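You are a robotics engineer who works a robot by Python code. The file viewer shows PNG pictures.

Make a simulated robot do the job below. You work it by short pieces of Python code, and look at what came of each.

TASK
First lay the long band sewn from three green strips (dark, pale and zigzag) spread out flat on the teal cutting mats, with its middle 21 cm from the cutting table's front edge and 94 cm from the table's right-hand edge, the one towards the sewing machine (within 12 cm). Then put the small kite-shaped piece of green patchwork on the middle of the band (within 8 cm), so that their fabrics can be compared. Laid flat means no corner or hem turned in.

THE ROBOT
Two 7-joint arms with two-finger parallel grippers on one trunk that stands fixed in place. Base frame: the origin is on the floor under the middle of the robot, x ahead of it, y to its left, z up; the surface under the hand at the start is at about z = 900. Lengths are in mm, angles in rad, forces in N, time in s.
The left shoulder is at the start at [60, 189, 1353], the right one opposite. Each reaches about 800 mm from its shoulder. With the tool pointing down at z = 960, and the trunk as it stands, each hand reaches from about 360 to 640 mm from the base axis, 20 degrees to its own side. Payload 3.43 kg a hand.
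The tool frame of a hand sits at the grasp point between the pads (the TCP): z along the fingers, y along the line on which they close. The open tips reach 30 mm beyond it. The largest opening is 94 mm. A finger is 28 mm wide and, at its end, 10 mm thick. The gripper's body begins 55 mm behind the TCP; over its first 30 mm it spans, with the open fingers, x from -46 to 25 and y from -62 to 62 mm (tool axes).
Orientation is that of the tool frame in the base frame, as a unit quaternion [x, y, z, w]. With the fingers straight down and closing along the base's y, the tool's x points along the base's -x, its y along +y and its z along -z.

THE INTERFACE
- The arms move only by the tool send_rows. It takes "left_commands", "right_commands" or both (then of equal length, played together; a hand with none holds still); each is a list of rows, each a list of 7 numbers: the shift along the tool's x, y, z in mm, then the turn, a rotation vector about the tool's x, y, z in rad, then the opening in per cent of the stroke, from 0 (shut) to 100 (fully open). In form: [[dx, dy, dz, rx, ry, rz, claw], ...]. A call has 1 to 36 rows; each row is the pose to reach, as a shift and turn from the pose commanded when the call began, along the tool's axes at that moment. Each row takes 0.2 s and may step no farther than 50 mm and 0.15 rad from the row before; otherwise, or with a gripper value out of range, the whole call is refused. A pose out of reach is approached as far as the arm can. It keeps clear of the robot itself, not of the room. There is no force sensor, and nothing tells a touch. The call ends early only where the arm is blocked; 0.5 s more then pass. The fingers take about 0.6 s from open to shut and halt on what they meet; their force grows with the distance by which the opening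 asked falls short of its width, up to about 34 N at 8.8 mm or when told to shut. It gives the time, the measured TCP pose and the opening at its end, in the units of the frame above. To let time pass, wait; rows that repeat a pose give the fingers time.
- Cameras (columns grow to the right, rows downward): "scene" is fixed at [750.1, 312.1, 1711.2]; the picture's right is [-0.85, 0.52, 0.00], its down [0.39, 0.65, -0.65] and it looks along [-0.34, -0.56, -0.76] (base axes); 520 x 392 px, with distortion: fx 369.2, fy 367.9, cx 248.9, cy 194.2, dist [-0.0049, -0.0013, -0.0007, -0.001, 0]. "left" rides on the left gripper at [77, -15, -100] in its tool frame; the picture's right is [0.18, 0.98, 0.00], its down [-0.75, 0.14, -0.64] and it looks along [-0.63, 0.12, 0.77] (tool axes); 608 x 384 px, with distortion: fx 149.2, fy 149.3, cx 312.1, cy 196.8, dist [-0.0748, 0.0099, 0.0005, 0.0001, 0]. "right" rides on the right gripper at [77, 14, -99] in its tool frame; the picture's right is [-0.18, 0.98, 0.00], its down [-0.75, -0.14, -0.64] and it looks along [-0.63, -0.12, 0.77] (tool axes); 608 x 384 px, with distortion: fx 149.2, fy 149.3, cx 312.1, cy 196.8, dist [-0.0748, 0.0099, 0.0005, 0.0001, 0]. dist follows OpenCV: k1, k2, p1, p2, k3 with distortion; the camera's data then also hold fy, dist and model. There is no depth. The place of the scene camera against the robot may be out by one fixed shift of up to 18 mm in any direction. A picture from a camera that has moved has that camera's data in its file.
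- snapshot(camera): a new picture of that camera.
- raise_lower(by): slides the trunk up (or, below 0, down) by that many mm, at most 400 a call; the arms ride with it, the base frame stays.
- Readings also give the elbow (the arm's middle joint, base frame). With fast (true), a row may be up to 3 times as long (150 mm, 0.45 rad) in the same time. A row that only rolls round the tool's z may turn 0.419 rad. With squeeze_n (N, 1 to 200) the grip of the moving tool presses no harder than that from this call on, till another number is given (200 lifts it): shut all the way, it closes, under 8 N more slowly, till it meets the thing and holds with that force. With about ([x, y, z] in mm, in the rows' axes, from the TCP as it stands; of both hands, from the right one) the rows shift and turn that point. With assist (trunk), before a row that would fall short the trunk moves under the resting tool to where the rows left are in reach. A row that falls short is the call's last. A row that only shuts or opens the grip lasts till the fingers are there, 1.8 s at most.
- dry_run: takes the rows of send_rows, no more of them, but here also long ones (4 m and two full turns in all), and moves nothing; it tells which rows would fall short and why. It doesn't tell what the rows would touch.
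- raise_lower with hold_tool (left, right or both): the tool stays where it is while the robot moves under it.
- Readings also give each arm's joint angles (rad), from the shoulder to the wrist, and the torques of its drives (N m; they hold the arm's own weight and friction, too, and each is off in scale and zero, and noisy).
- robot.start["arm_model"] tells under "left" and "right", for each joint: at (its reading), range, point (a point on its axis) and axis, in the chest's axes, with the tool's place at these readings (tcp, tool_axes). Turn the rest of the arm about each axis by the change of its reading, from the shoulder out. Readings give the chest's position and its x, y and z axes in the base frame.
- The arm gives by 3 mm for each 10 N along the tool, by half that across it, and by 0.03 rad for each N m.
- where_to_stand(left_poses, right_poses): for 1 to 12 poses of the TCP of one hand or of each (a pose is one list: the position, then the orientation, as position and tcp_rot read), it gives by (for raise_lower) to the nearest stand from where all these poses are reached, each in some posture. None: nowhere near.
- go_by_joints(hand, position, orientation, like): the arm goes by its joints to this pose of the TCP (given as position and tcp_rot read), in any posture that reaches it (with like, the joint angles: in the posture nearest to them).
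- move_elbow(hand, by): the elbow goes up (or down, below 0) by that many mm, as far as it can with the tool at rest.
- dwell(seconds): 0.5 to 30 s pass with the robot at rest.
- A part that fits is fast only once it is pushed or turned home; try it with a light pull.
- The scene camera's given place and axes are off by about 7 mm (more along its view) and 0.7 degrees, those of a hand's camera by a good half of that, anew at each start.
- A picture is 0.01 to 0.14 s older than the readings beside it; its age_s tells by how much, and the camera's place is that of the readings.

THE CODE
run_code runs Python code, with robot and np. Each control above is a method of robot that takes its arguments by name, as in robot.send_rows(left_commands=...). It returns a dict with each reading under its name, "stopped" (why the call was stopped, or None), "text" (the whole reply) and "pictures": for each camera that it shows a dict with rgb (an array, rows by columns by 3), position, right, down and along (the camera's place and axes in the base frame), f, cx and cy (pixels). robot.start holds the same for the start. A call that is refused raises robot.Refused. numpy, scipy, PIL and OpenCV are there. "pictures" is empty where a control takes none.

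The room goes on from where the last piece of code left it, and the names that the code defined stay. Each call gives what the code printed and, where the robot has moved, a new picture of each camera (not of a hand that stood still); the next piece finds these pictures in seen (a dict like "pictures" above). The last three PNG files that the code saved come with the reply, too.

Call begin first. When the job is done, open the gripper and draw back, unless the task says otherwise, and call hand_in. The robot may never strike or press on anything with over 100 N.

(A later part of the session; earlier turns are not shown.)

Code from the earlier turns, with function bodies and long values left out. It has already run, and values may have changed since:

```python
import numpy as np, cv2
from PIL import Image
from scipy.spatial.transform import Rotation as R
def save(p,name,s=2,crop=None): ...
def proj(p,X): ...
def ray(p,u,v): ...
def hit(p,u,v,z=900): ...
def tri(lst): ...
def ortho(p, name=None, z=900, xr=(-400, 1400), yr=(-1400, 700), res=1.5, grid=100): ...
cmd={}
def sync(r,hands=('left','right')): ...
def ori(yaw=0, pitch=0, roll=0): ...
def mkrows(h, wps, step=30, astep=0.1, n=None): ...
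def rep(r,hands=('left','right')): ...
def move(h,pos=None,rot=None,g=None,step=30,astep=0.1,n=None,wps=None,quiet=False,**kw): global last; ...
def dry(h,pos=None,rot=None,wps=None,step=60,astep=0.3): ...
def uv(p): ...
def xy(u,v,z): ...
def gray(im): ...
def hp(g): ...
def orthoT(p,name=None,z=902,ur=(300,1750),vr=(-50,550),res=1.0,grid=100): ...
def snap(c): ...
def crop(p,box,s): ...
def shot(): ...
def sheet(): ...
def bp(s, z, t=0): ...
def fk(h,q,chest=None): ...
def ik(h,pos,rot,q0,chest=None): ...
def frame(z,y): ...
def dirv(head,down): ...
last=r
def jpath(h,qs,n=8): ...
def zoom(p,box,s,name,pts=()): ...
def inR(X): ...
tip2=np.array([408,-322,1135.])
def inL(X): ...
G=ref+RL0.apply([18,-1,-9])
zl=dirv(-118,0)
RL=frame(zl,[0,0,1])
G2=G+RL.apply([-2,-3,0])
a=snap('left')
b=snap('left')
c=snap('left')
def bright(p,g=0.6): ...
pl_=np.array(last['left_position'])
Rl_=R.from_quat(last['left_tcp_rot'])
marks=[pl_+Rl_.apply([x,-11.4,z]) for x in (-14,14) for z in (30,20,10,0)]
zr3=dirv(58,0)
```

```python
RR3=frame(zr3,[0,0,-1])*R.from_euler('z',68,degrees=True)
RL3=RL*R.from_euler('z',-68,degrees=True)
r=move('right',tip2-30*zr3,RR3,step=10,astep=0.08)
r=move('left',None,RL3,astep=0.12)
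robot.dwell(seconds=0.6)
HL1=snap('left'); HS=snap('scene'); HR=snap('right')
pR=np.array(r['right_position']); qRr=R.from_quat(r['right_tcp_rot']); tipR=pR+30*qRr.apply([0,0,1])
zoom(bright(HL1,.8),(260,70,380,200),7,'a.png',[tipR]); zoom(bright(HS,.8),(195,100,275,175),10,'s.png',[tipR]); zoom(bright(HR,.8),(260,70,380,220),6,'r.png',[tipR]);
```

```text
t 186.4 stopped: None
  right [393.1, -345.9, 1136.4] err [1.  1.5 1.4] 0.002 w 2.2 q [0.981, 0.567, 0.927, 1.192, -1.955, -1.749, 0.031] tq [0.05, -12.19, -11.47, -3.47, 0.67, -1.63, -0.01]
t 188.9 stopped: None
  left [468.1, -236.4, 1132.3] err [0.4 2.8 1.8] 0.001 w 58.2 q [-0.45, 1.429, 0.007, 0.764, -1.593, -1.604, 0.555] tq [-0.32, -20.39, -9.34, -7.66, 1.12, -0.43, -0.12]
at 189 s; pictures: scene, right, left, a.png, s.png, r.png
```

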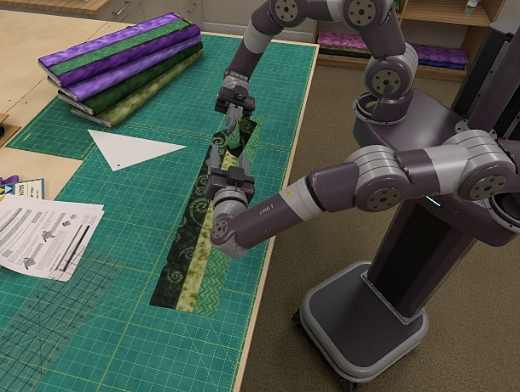

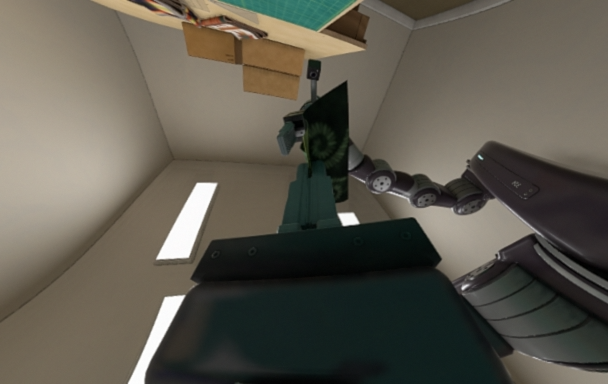

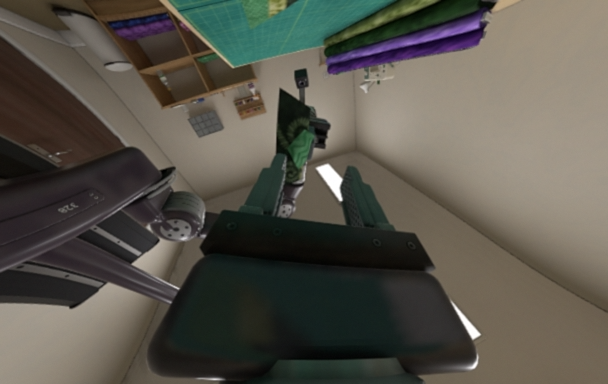

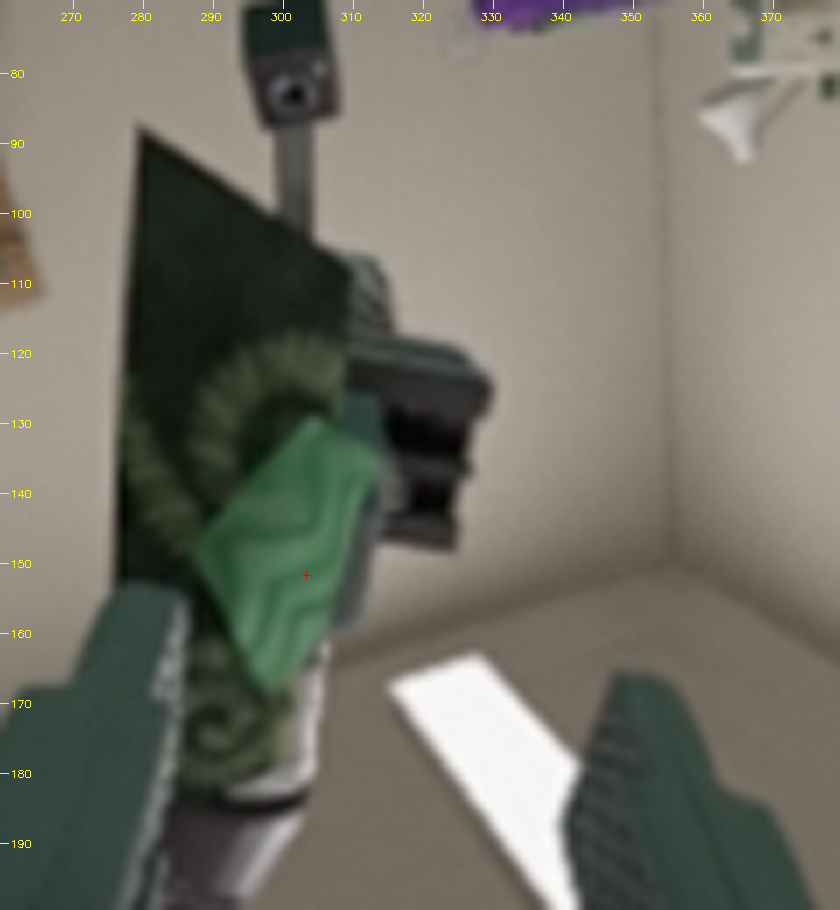

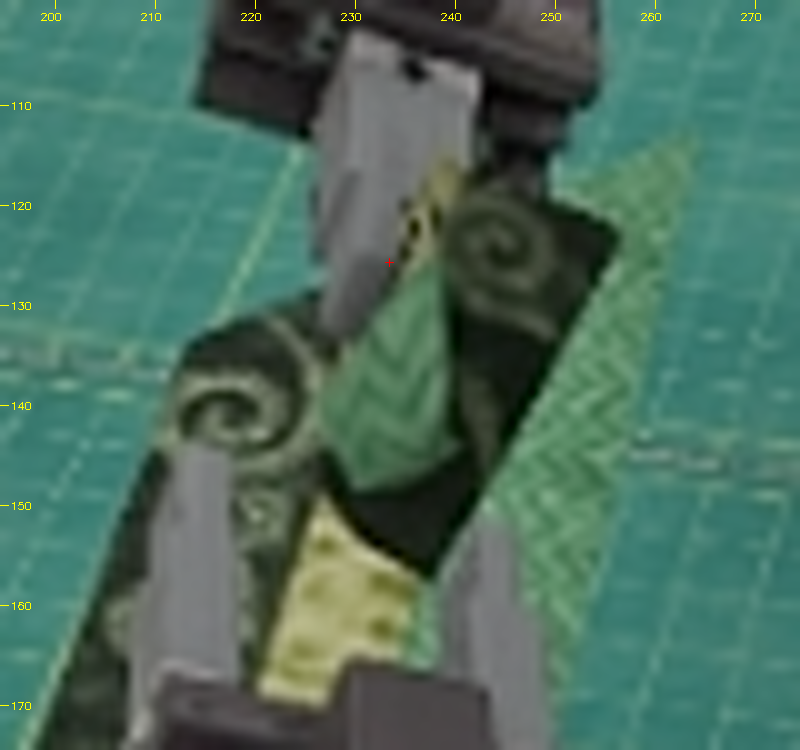

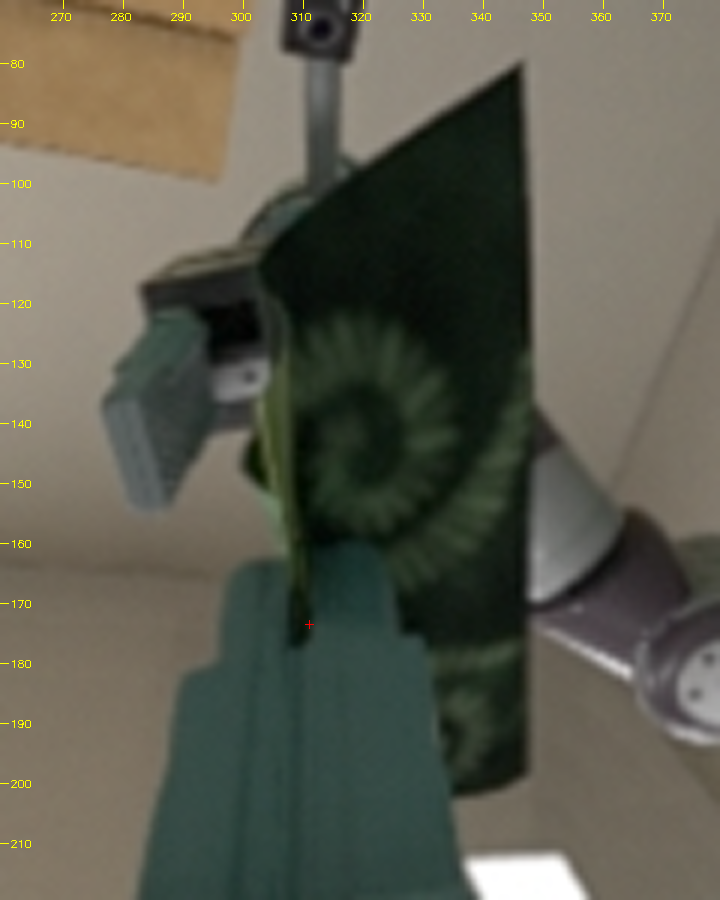

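```python
ims=[];sc=[];rs=[]
for ang in (88,104):
    RR3=frame(zr3,[0,0,-1])*R.from_euler('z',ang,degrees=True)
    RL3=RL*R.from_euler('z',-ang,degrees=True)
    r=move('right',None,RR3,astep=0.06,quiet=True)
    r=move('left',None,RL3,astep=0.12,quiet=True)
    robot.dwell(seconds=0.6)
    ims.append(snap('left')); sc.append(snap('scene')); rs.append(snap('right'))
rep(r)
Image.fromarray(np.hstack([zoom(bright(q,.8),(260,70,360,200),6,None) for q in ims])).save('a.png')
Image.fromarray(np.hstack([zoom(bright(q,.8),(200,105,270,175),9,None) for q in sc])).save('s.png')
Image.fromarray(np.hstack([zoom(bright(q,.8),(260,70,360,220),5,None) for q in rs])).save('r.png')
```

```text
t 195.0 stopped: None
  left [467.7, -237.4, 1130.1] err [ 0.   1.8 -0.4] 0.003 w 58.2 q [-0.45, 1.44, -0.026, 0.796, -1.595, -1.6, 1.175] tq [-0.45, -20.3, -9.5, -7.35, 1.21, -0.43, -0.06]
  right [391.6, -347.3, 1136.4] err [-0.5  0.1  1.4] 0.004 w 2.2 q [0.981, 0.613, 0.829, 1.272, -1.96, -1.737, 0.632] tq [-0.04, -13.0, -11.81, -2.94, 0.65, -1.6, 0.05]
at 196 s; pictures: scene, right, left, a.png, s.png, r.png
```

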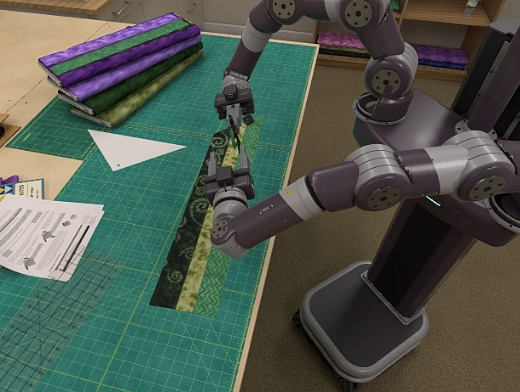

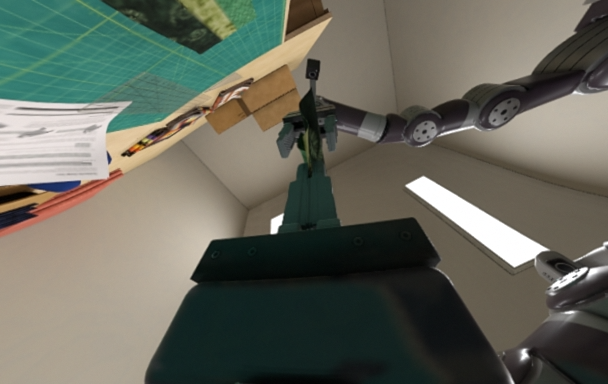

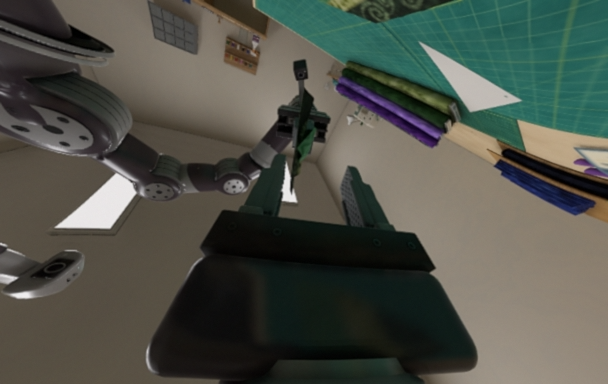

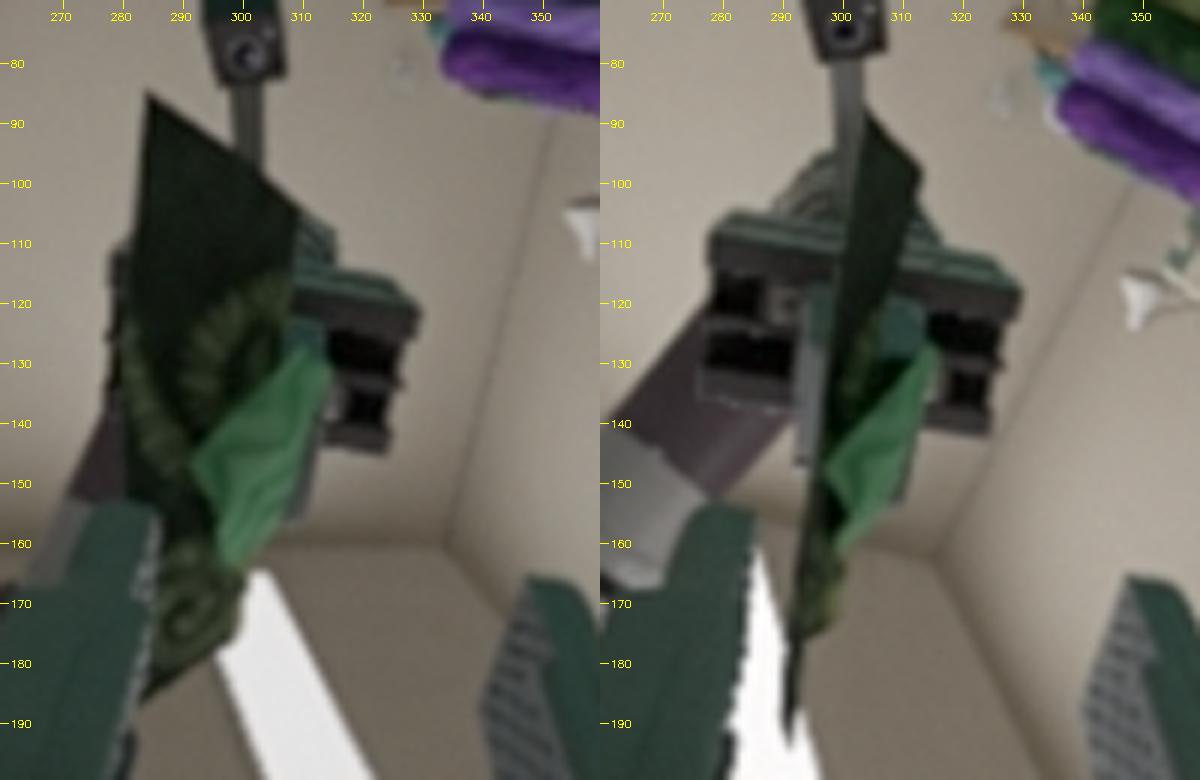

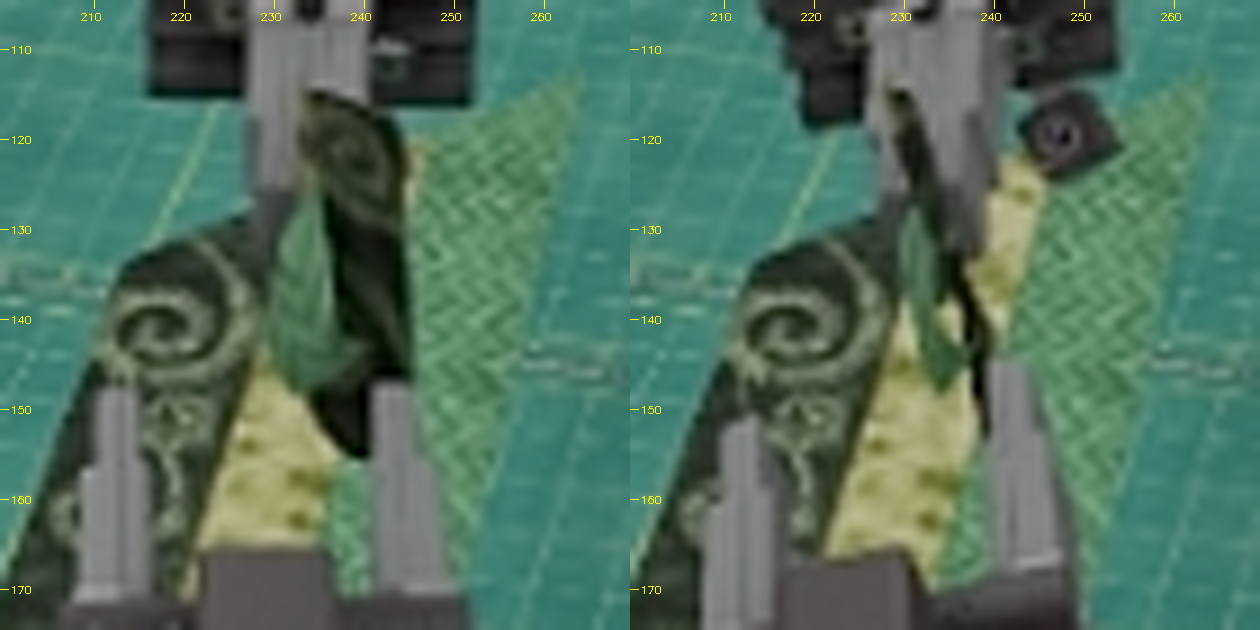

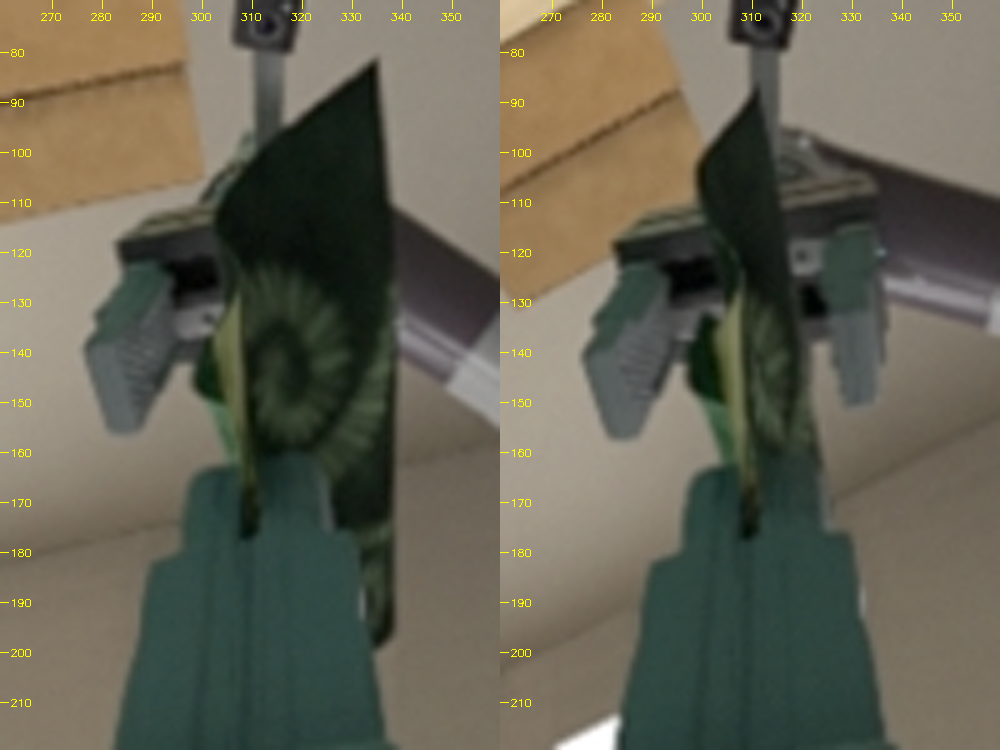

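```python
ang=76
RR3=frame(zr3,[0,0,-1])*R.from_euler('z',ang,degrees=True)
RL3=RL*R.from_euler('z',-ang,degrees=True)
r=move('right',None,RR3,astep=0.06,quiet=True)
r=move('left',None,RL3,astep=0.12,quiet=True)
robot.dwell(seconds=0.6)
HL1=snap('left'); HS=snap('scene'); HR=snap('right')
pR=np.array(r['right_position']); qRr=R.from_quat(r['right_tcp_rot']); tipR=pR+30*qRr.apply([0,0,1])
pl_=np.array(r['left_position']); Rl_=R.from_quat(r['left_tcp_rot'])
mk=[pl_+Rl_.apply([x,y,30]) for x in (-14,14) for y in (-29,29)]+[tipR+qRr.apply([x,y,0]) for x in (-14,14) for y in (-8,)]
zoom(bright(HL1,.8),(260,70,380,200),7,'a.png',mk); zoom(bright(HS,.8),(195,100,275,175),12,'s.png',mk); zoom(bright(HR,.8),(260,70,380,220),6,'r.png',mk);
print('right tip in left tool',Rl_.inv().apply(tipR-pl_))
```

```text
right tip in left tool [ -8.06 -13.6  101.74]
at 200 s; pictures: scene, right, left, a.png, s.png, r.png
```

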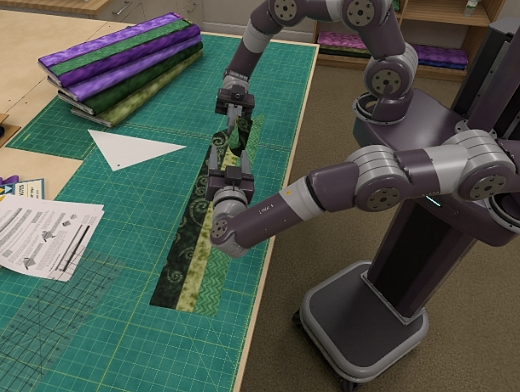

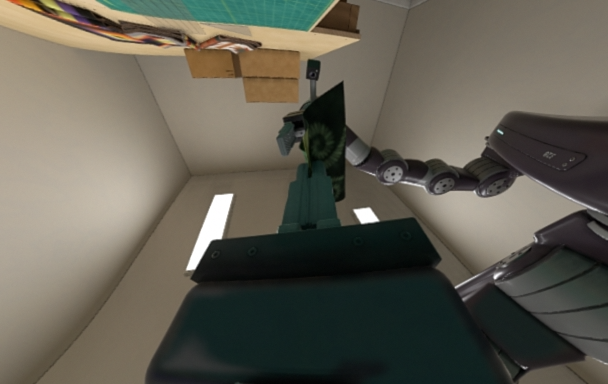

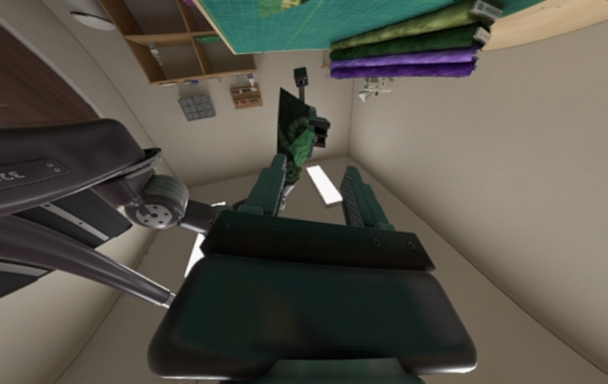

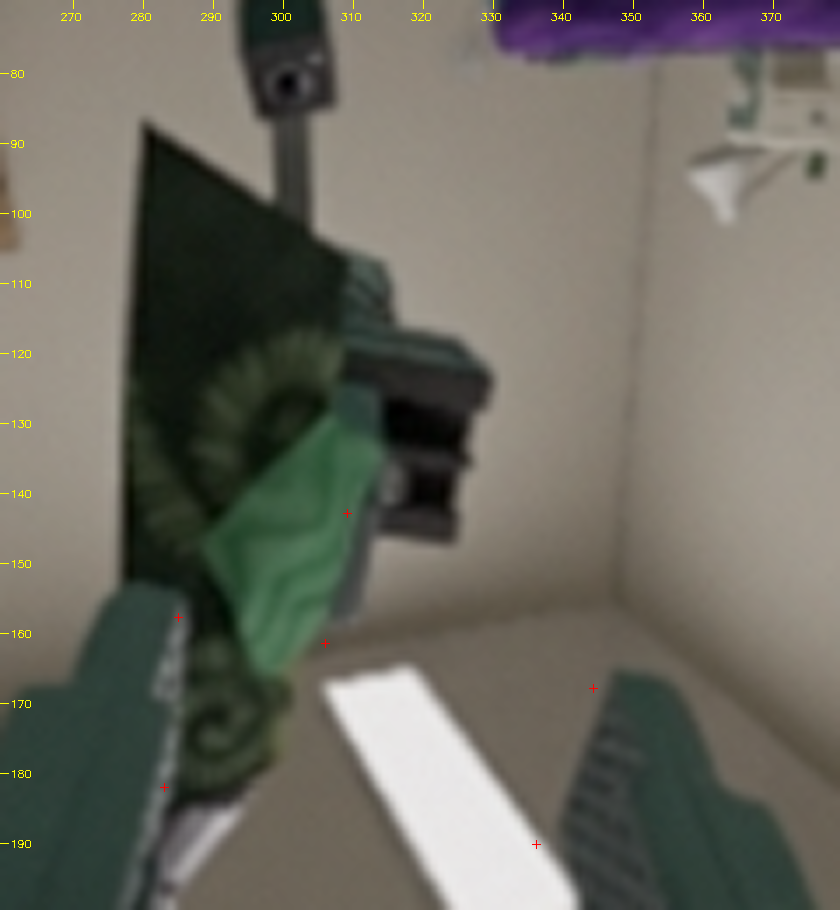

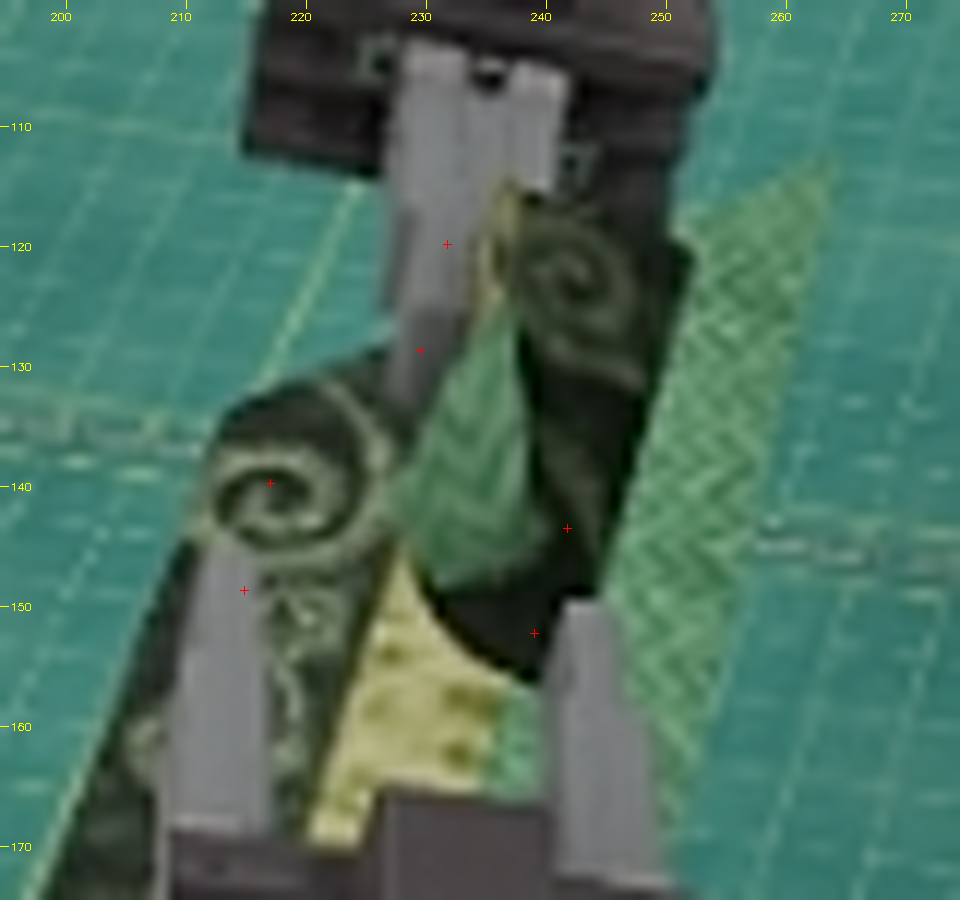

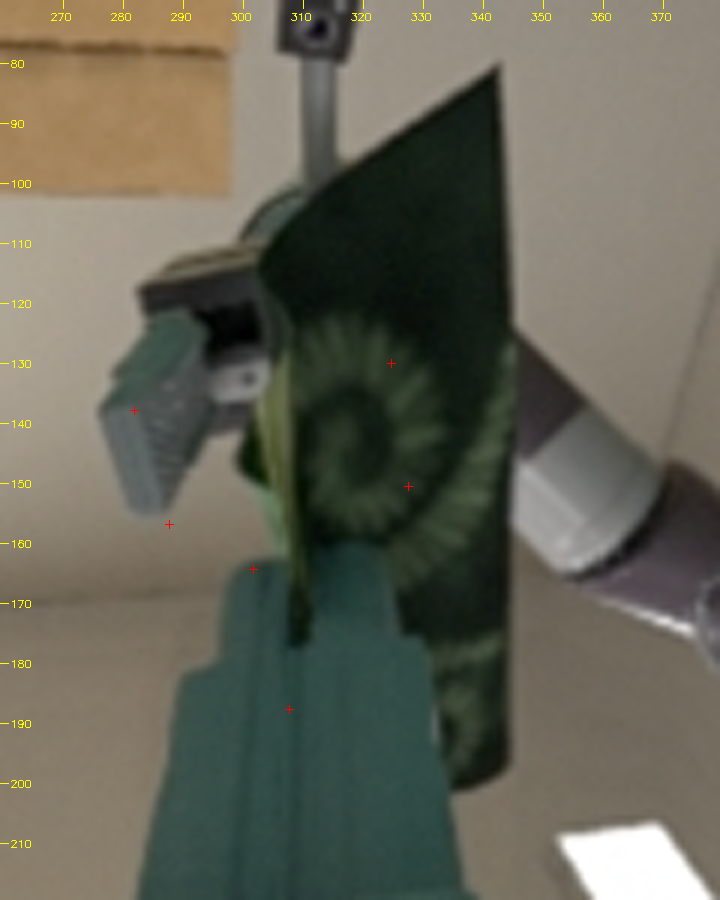

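```python
oS=np.array([-1.3,5.0]); oL=np.array([2.5,-2.5]); oR=np.array([-2,-1.5])
def T(l=None,s=None,rr=None):
    lst=[]
    if l: lst.append((HL1,*(np.array(l)-oL)))
    if s: lst.append((HS,*(np.array(s)-oS)))
    if rr: lst.append((HR,*(np.array(rr)-oR)))
    X,res=tri(lst); return Rl_.inv().apply(X-pl_),qRr.inv().apply(X-pR),res
print('z1',T((307.5,128.5),(230.5,148)))
print('z2',T((288.3,147.3),(240.3,143.5)))
print('z3',T((298,166),(236.5,124.5)))
print('z0',T((314,134),(226.5,140),(299.5,146)))
print('d1',T((280.3,86.6),(239.5,156.5),(342.7,80)))
print('d2',T(None,(252.3,120.7),(344.5,197.5)))
```

```text
z1 (array([ 28.01, -14.72,  75.93]), array([35.55,  2.53, 56.41]), [array([-0.7,  0. ]), array([-0.3, -0. ])])
z2 (array([  4.21, -33.8 ,  70.19]), array([11.79, 22.09, 60.43]), [array([-0.7,  0. ]), array([-0.3, -0.1])])
z3 (array([-32.05, -18.48,  94.1 ]), array([-24.1 ,   5.51,  36.82]), [array([0.4, 0. ]), array([0.3, 0. ])])
z0 (array([18.26, -5.11, 91.89]), array([26.05, -8.01, 40.9 ]), [array([-0.4,  0.1]), array([0.6, 0.2]), array([-1.9,  0.5])])
d1 (array([ 63.22, -49.31,  90.38]), array([71.31, 35.9 , 40.5 ]), [array([ 0.1, -0.9]), array([ 0.8, -0.1]), array([-2.5,  0.7])])
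d2 (array([-64.46, -47.14,  76.2 ]), array([-56.64,  35.47,  52.18]), [array([-0.1, -0.4]), array([ 0.2, -0.7])])
at 200 s; pictures: none, as the robot has not moved
```

```python
base=cmd['left'][0].copy()
def LP(x,y,z): return base+RL3.apply([x,y,z])
ims=[];sc=[]
r=move('left',LP(8,-17,25),g=47,step=6,quiet=True)
r=move('left',LP(8,-17,40),step=5,quiet=True); ims.append(snap('left')); sc.append(snap('scene'))
def sheet2():
    Image.fromarray(np.hstack([zoom(bright(q,.7),(270,115,350,210),6,None) for q in ims])).save('a.png')
    Image.fromarray(np.hstack([zoom(bright(q,.8),(212,108,262,158),10,None) for q in sc])).save('s.png')
rep(r); sheet2()
```

```text
t 202.4 stopped: None
  left [435.5, -265.9, 1118.4] err [-0.5  1.8 -0.2] 0.003 w 44.2 q [-0.524, 1.358, 0.075, 0.866, -1.548, -1.545, 0.597] tq [-0.45, -20.35, -9.28, -7.1, 1.07, -0.4, -0.06]
  right [391.3, -346.5, 1137.2] err [-0.8  0.9  2.2] 0.006 w 2.2 q [0.979, 0.585, 0.894, 1.218, -1.957, -1.745, 0.169] tq [0.09, -12.86, -11.85, -3.13, 0.67, -1.6, 0.02]
at 202 s; pictures: scene, left, a.png, s.png
```

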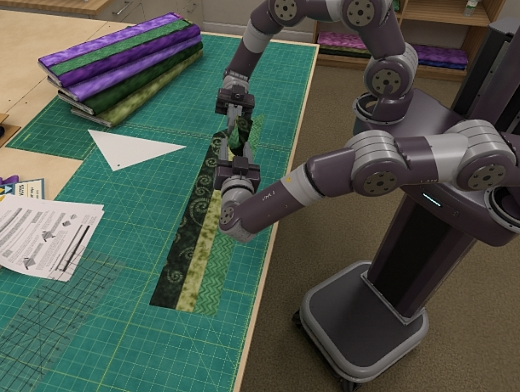

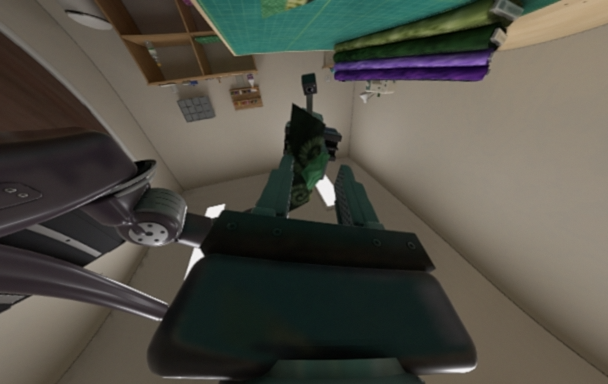

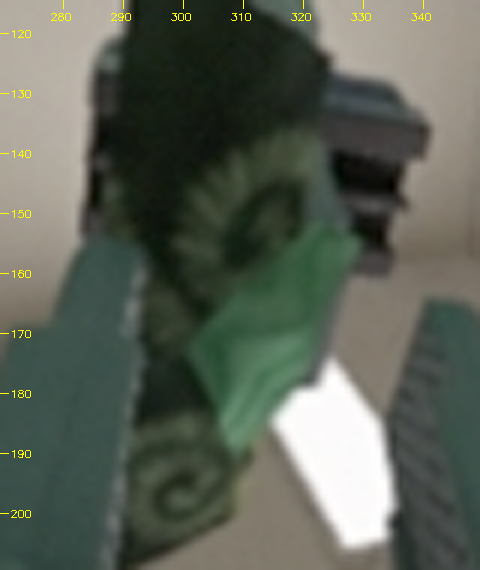

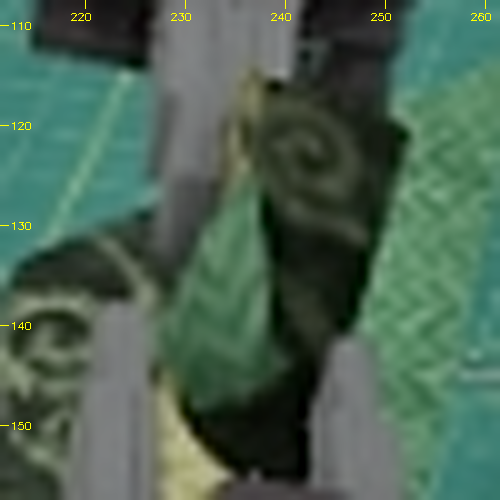

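```python
ims=[];sc=[]
def shot2(): ims.append(snap('left')); sc.append(snap('scene'))
r=move('left',LP(7,-14,60),step=4,quiet=True); shot2()
print(R.from_quat(r['left_tcp_rot']).inv().apply(tipR-np.array(r['left_position'])))
r=move('left',LP(7,-16,57),g=27,n=3,quiet=True); shot2()
r=move('left',LP(7,-17,53),g=14,n=3,quiet=True); shot2()
rep(r); sheet2()
```

```text
[-15.6    1.84  41.73]
t 206.2 stopped: None
  left [429.1, -277.0, 1118.9] err [-0.6  2.  -0.7] 0.004 w 13.3 q [-0.548, 1.356, 0.075, 0.864, -1.534, -1.525, 0.597] tq [-0.58, -19.85, -9.41, -7.46, 0.98, -0.49, 0.0]
  right [391.3, -346.4, 1137.2] err [-0.8  1.   2.2] 0.006 w 2.2 q [0.979, 0.585, 0.894, 1.218, -1.957, -1.745, 0.169] tq [0.12, -12.56, -11.98, -3.06, 0.65, -1.62, 0.04]
at 206 s; pictures: scene, left, a.png, s.png
```

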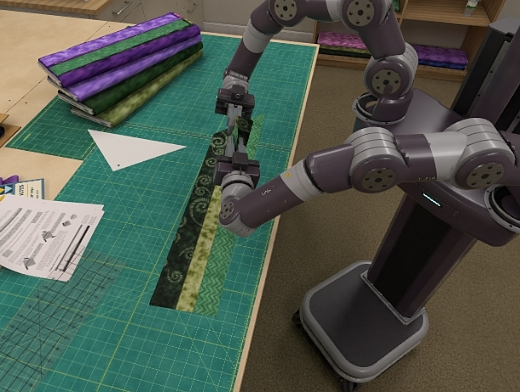

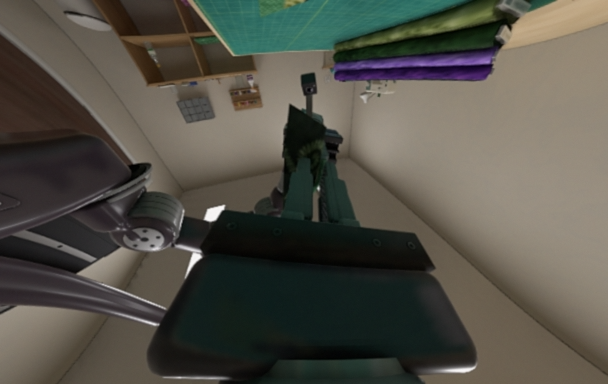

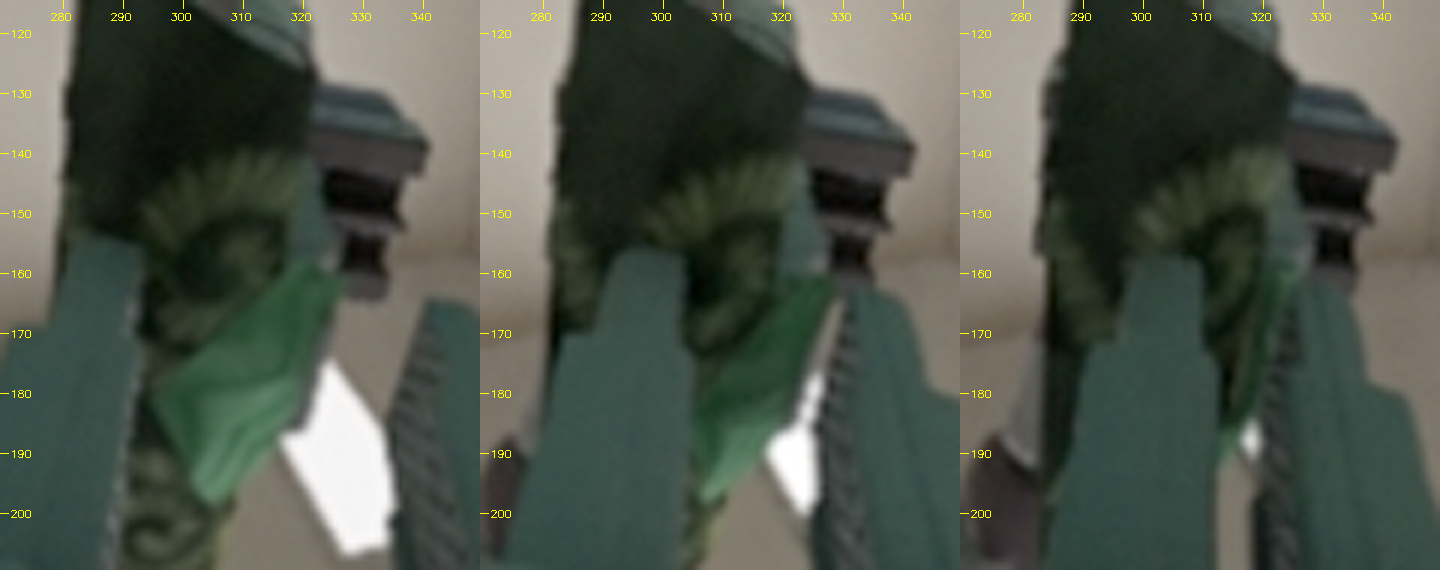

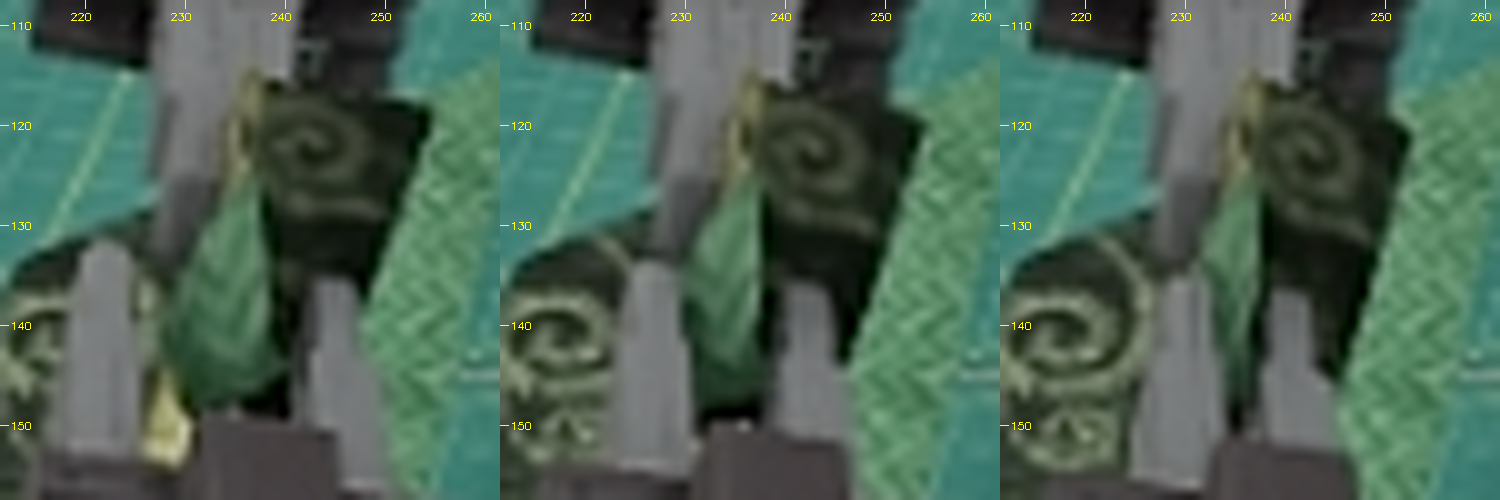

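```python
ims=[];sc=[]
r=move('left',LP(7,-17,52),g=6,n=2,quiet=True); shot2()
r=move('left',wps=[(None,None,0),(None,None,0)],n=[2,2],quiet=True); shot2()
rep(r); sheet2()
zoom(bright(snap('right'),.8),(260,70,380,220),6,'r.png');
```

```text
t 208.8 stopped: None
  left [428.9, -276.8, 1119.7] err [-1.3  1.4  0.1] 0.006 w 2.0 q [-0.546, 1.36, 0.075, 0.862, -1.532, -1.531, 0.602] tq [-0.51, -20.36, -9.4, -6.78, 1.04, -0.44, -0.1]
  right [391.4, -346.5, 1137.2] err [-0.7  0.9  2.2] 0.006 w 2.2 q [0.979, 0.585, 0.894, 1.218, -1.957, -1.745, 0.169] tq [-0.05, -12.69, -11.92, -3.0, 0.67, -1.6, 0.02]
at 209 s; pictures: scene, left, a.png, s.png, r.png
```

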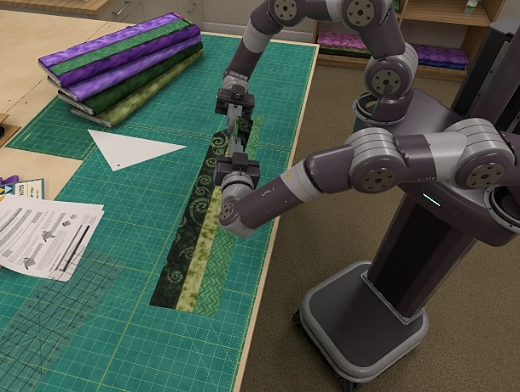

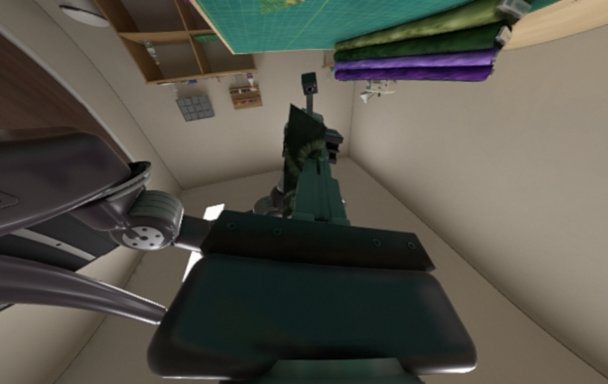

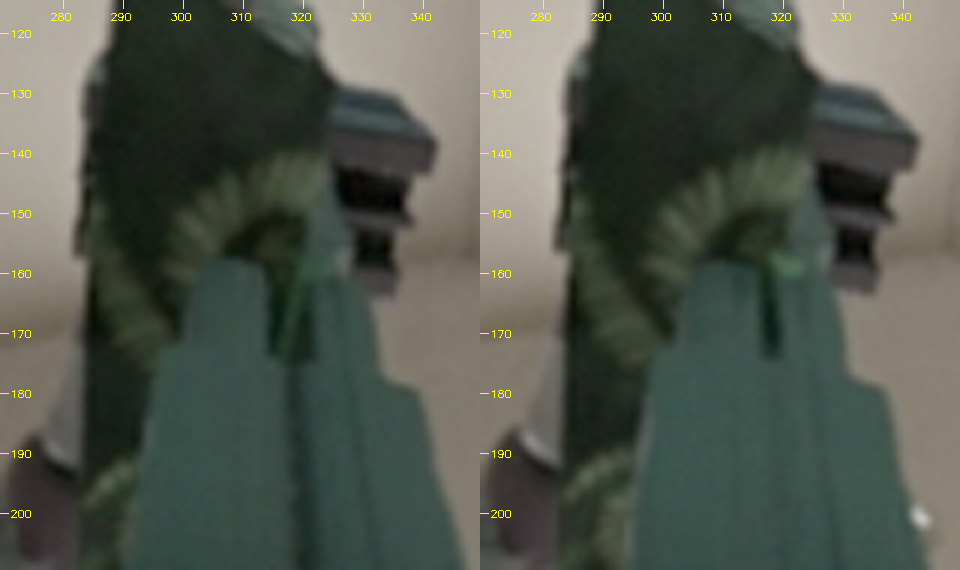

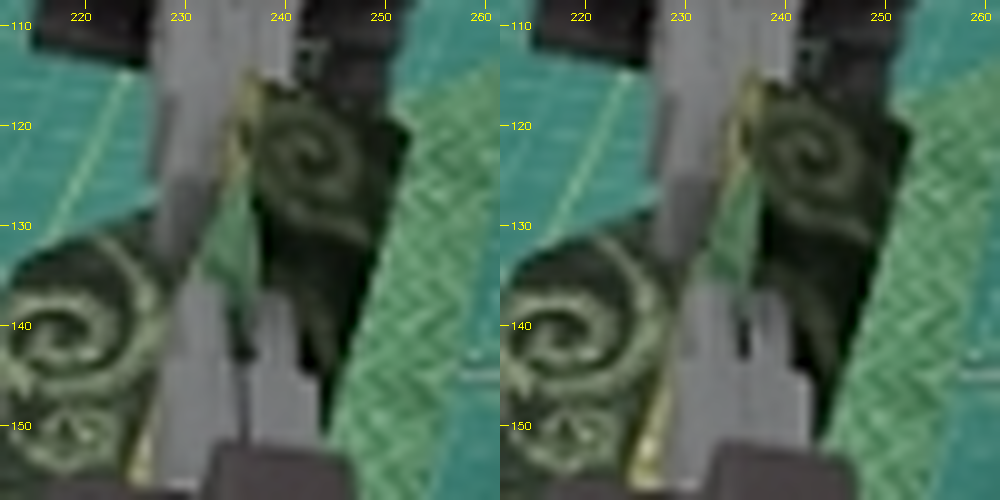

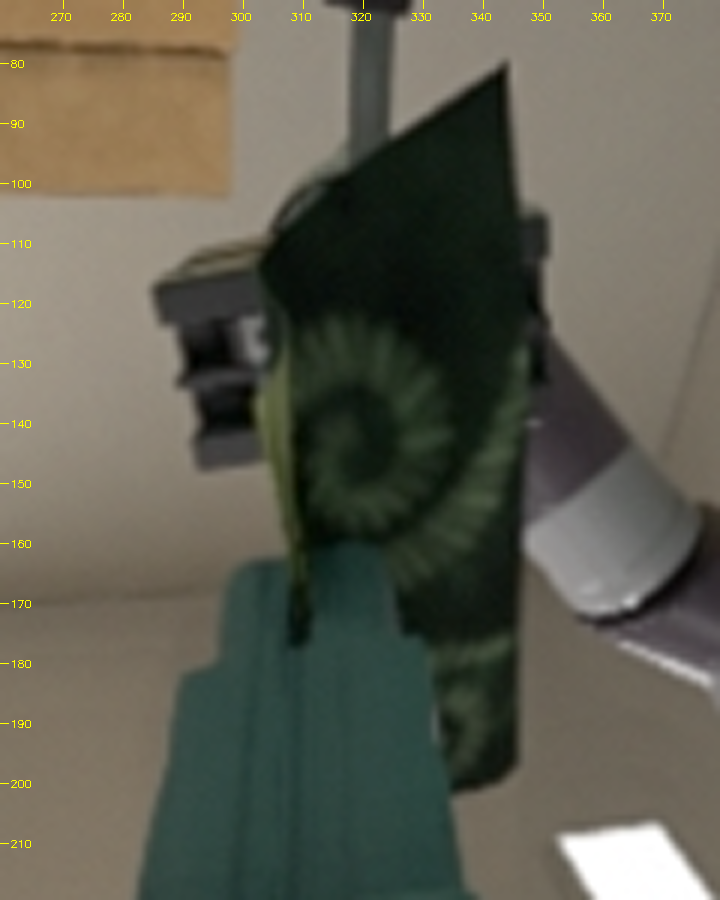

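```python
ims=[];sc=[]
r=move('right',g=20,n=4,quiet=True); shot2()
r=move('right',g=60,n=4,quiet=True); shot2()
r=move('right',cmd['right'][0]-90*zr3+[0,0,20],step=10); shot2()
rep(r)
Image.fromarray(np.hstack([zoom(bright(q,.7),(240,60,380,210),3.5,None) for q in ims])).save('a.png')
Image.fromarray(np.hstack([zoom(bright(q,.8),(195,100,275,185),6,None) for q in sc])).save('s.png')
zoom(bright(snap('right'),.8),(220,20,400,220),5,'r.png');
```

```text
t 214.0 stopped: None
  right [343.2, -424.1, 1155.7] err [-1.2 -0.3  0.7] 0.001 w 56.6 q [1.168, 0.679, 0.777, 1.093, -2.094, -1.895, 0.262] tq [0.79, -12.92, -13.01, -3.93, 0.68, -1.66, 0.06]
t 214.0 stopped: None
  left [428.8, -276.8, 1119.7] err [-1.4  1.4  0.1] 0.006 w 2.0 q [-0.546, 1.36, 0.075, 0.862, -1.532, -1.531, 0.602] tq [-0.39, -20.34, -9.36, -7.09, 1.04, -0.44, -0.06]
  right [343.2, -424.1, 1155.7] err [-1.2 -0.3  0.7] 0.001 w 56.6 q [1.168, 0.679, 0.777, 1.093, -2.094, -1.895, 0.262] tq [0.79, -12.92, -13.01, -3.93, 0.68, -1.66, 0.06]
at 215 s; pictures: scene, right, a.png, s.png, r.png
```

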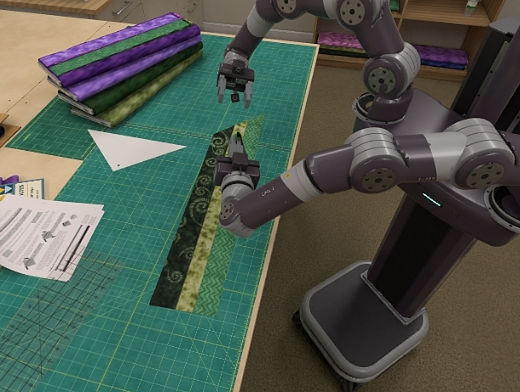

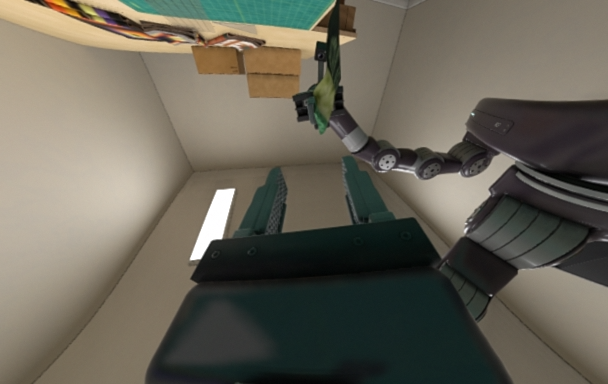

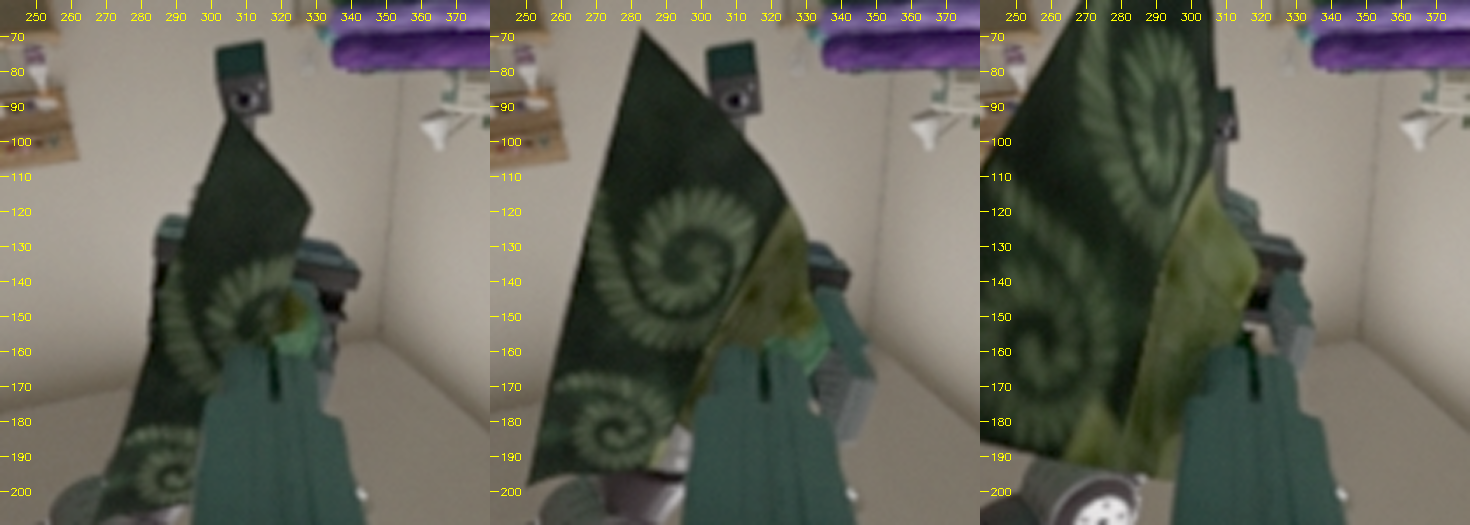

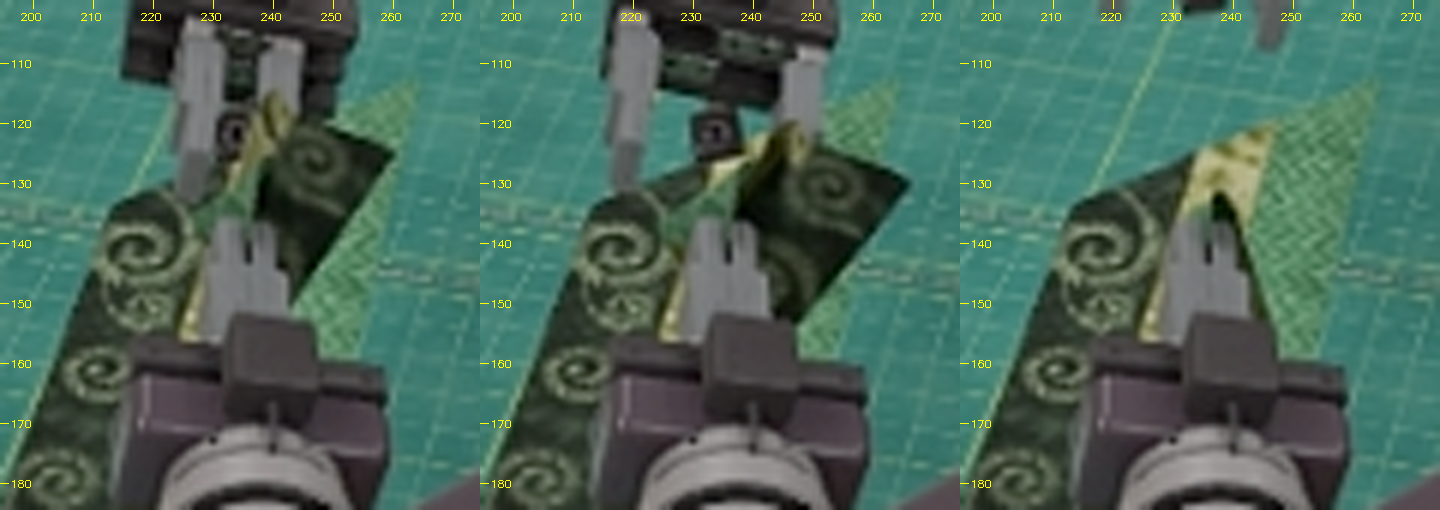

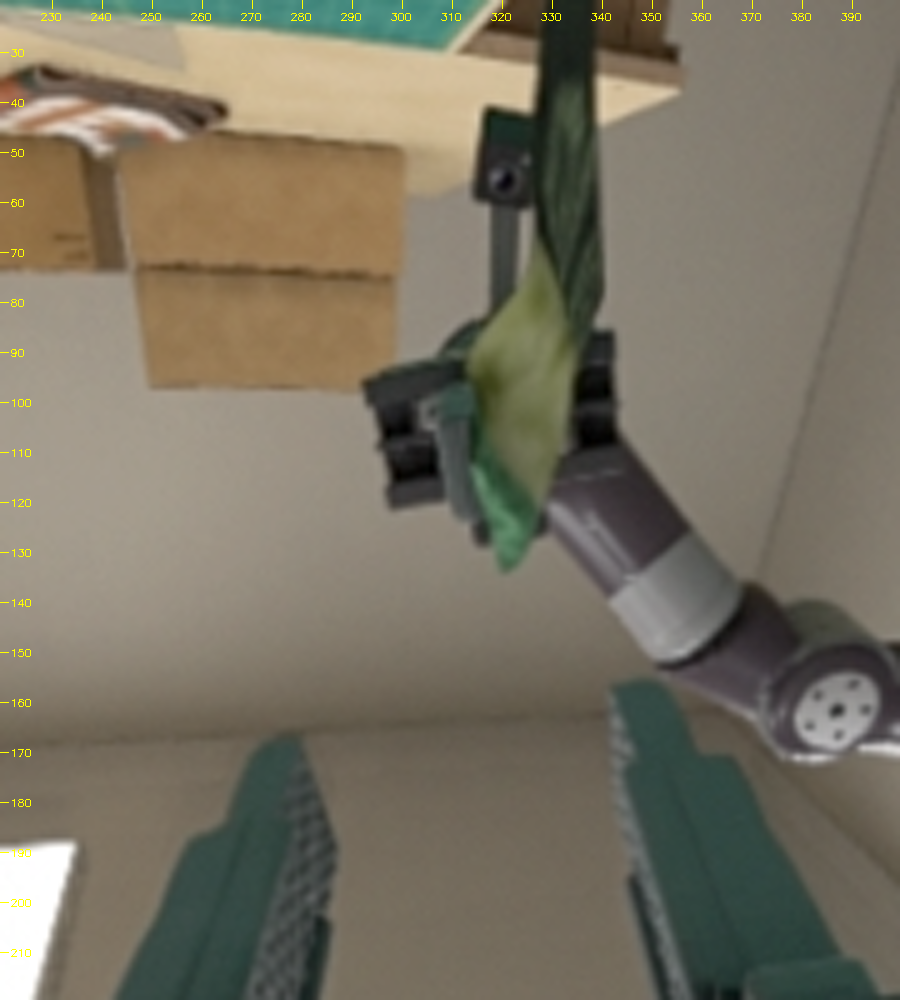

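```python
pW=xy(735,140,1110); RW=ori(35,28)
print(ik('right',pW,RW,np.array(last['right_joint angles'])))
dry('right',pW,RW,step=30,astep=0.15)
def RLd(head,down): return frame(dirv(head,down),dirv(head,down-90))
C=xy(955,183,0); ax=dirv(-112,0)
def tipPose(s,z,down,head=-92):
    t=C+ax*s; t[2]=z
    return t-30*dirv(head,down),RLd(head,down)
for s,z,d in ((50,1075,35),(45,1030,35),(0,975,45),(-71,915,55)):
    p_,R_=tipPose(s,z,d); print(p_,ik('left',p_,R_,np.array([-0.55,1.36,0.075,0.86,-1.5,-1.0,-0.6])))
dry('left',wps=[(None,RL,None)]+[(*tipPose(s,z,d),None) for s,z,d in ((0,1100,35),(50,1075,35),(45,1030,35),(0,975,45),(-71,915,55))],step=40,astep=0.2)
```

```text
(array([ 1.22,  0.09,  0.84,  1.54, -2.53, -0.91,  0.87]), np.float64(0.0001173604353427281))
every row is in reach
[ 430.81 -368.91 1092.21] (array([-0.8 ,  1.15,  0.03,  1.05, -1.75, -0.64, -0.32]), np.float64(7.062457813509758e-05))
[ 432.69 -364.28 1047.21] (array([-0.79,  1.24,  0.06,  1.  , -1.67, -0.64, -0.42]), np.float64(4.992757522190791e-05))
[ 449.43 -325.91  996.21] (array([-0.75,  1.31,  0.02,  0.98, -1.94, -0.61, -0.24]), np.float64(0.00011464174802599834))
[ 475.89 -264.09  939.57] (array([-0.67,  1.4 ,  0.01,  0.94, -2.21, -0.61, -0.1 ]), np.float64(0.00016503817826012937))
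every row is in reach
at 215 s; pictures: scene
```

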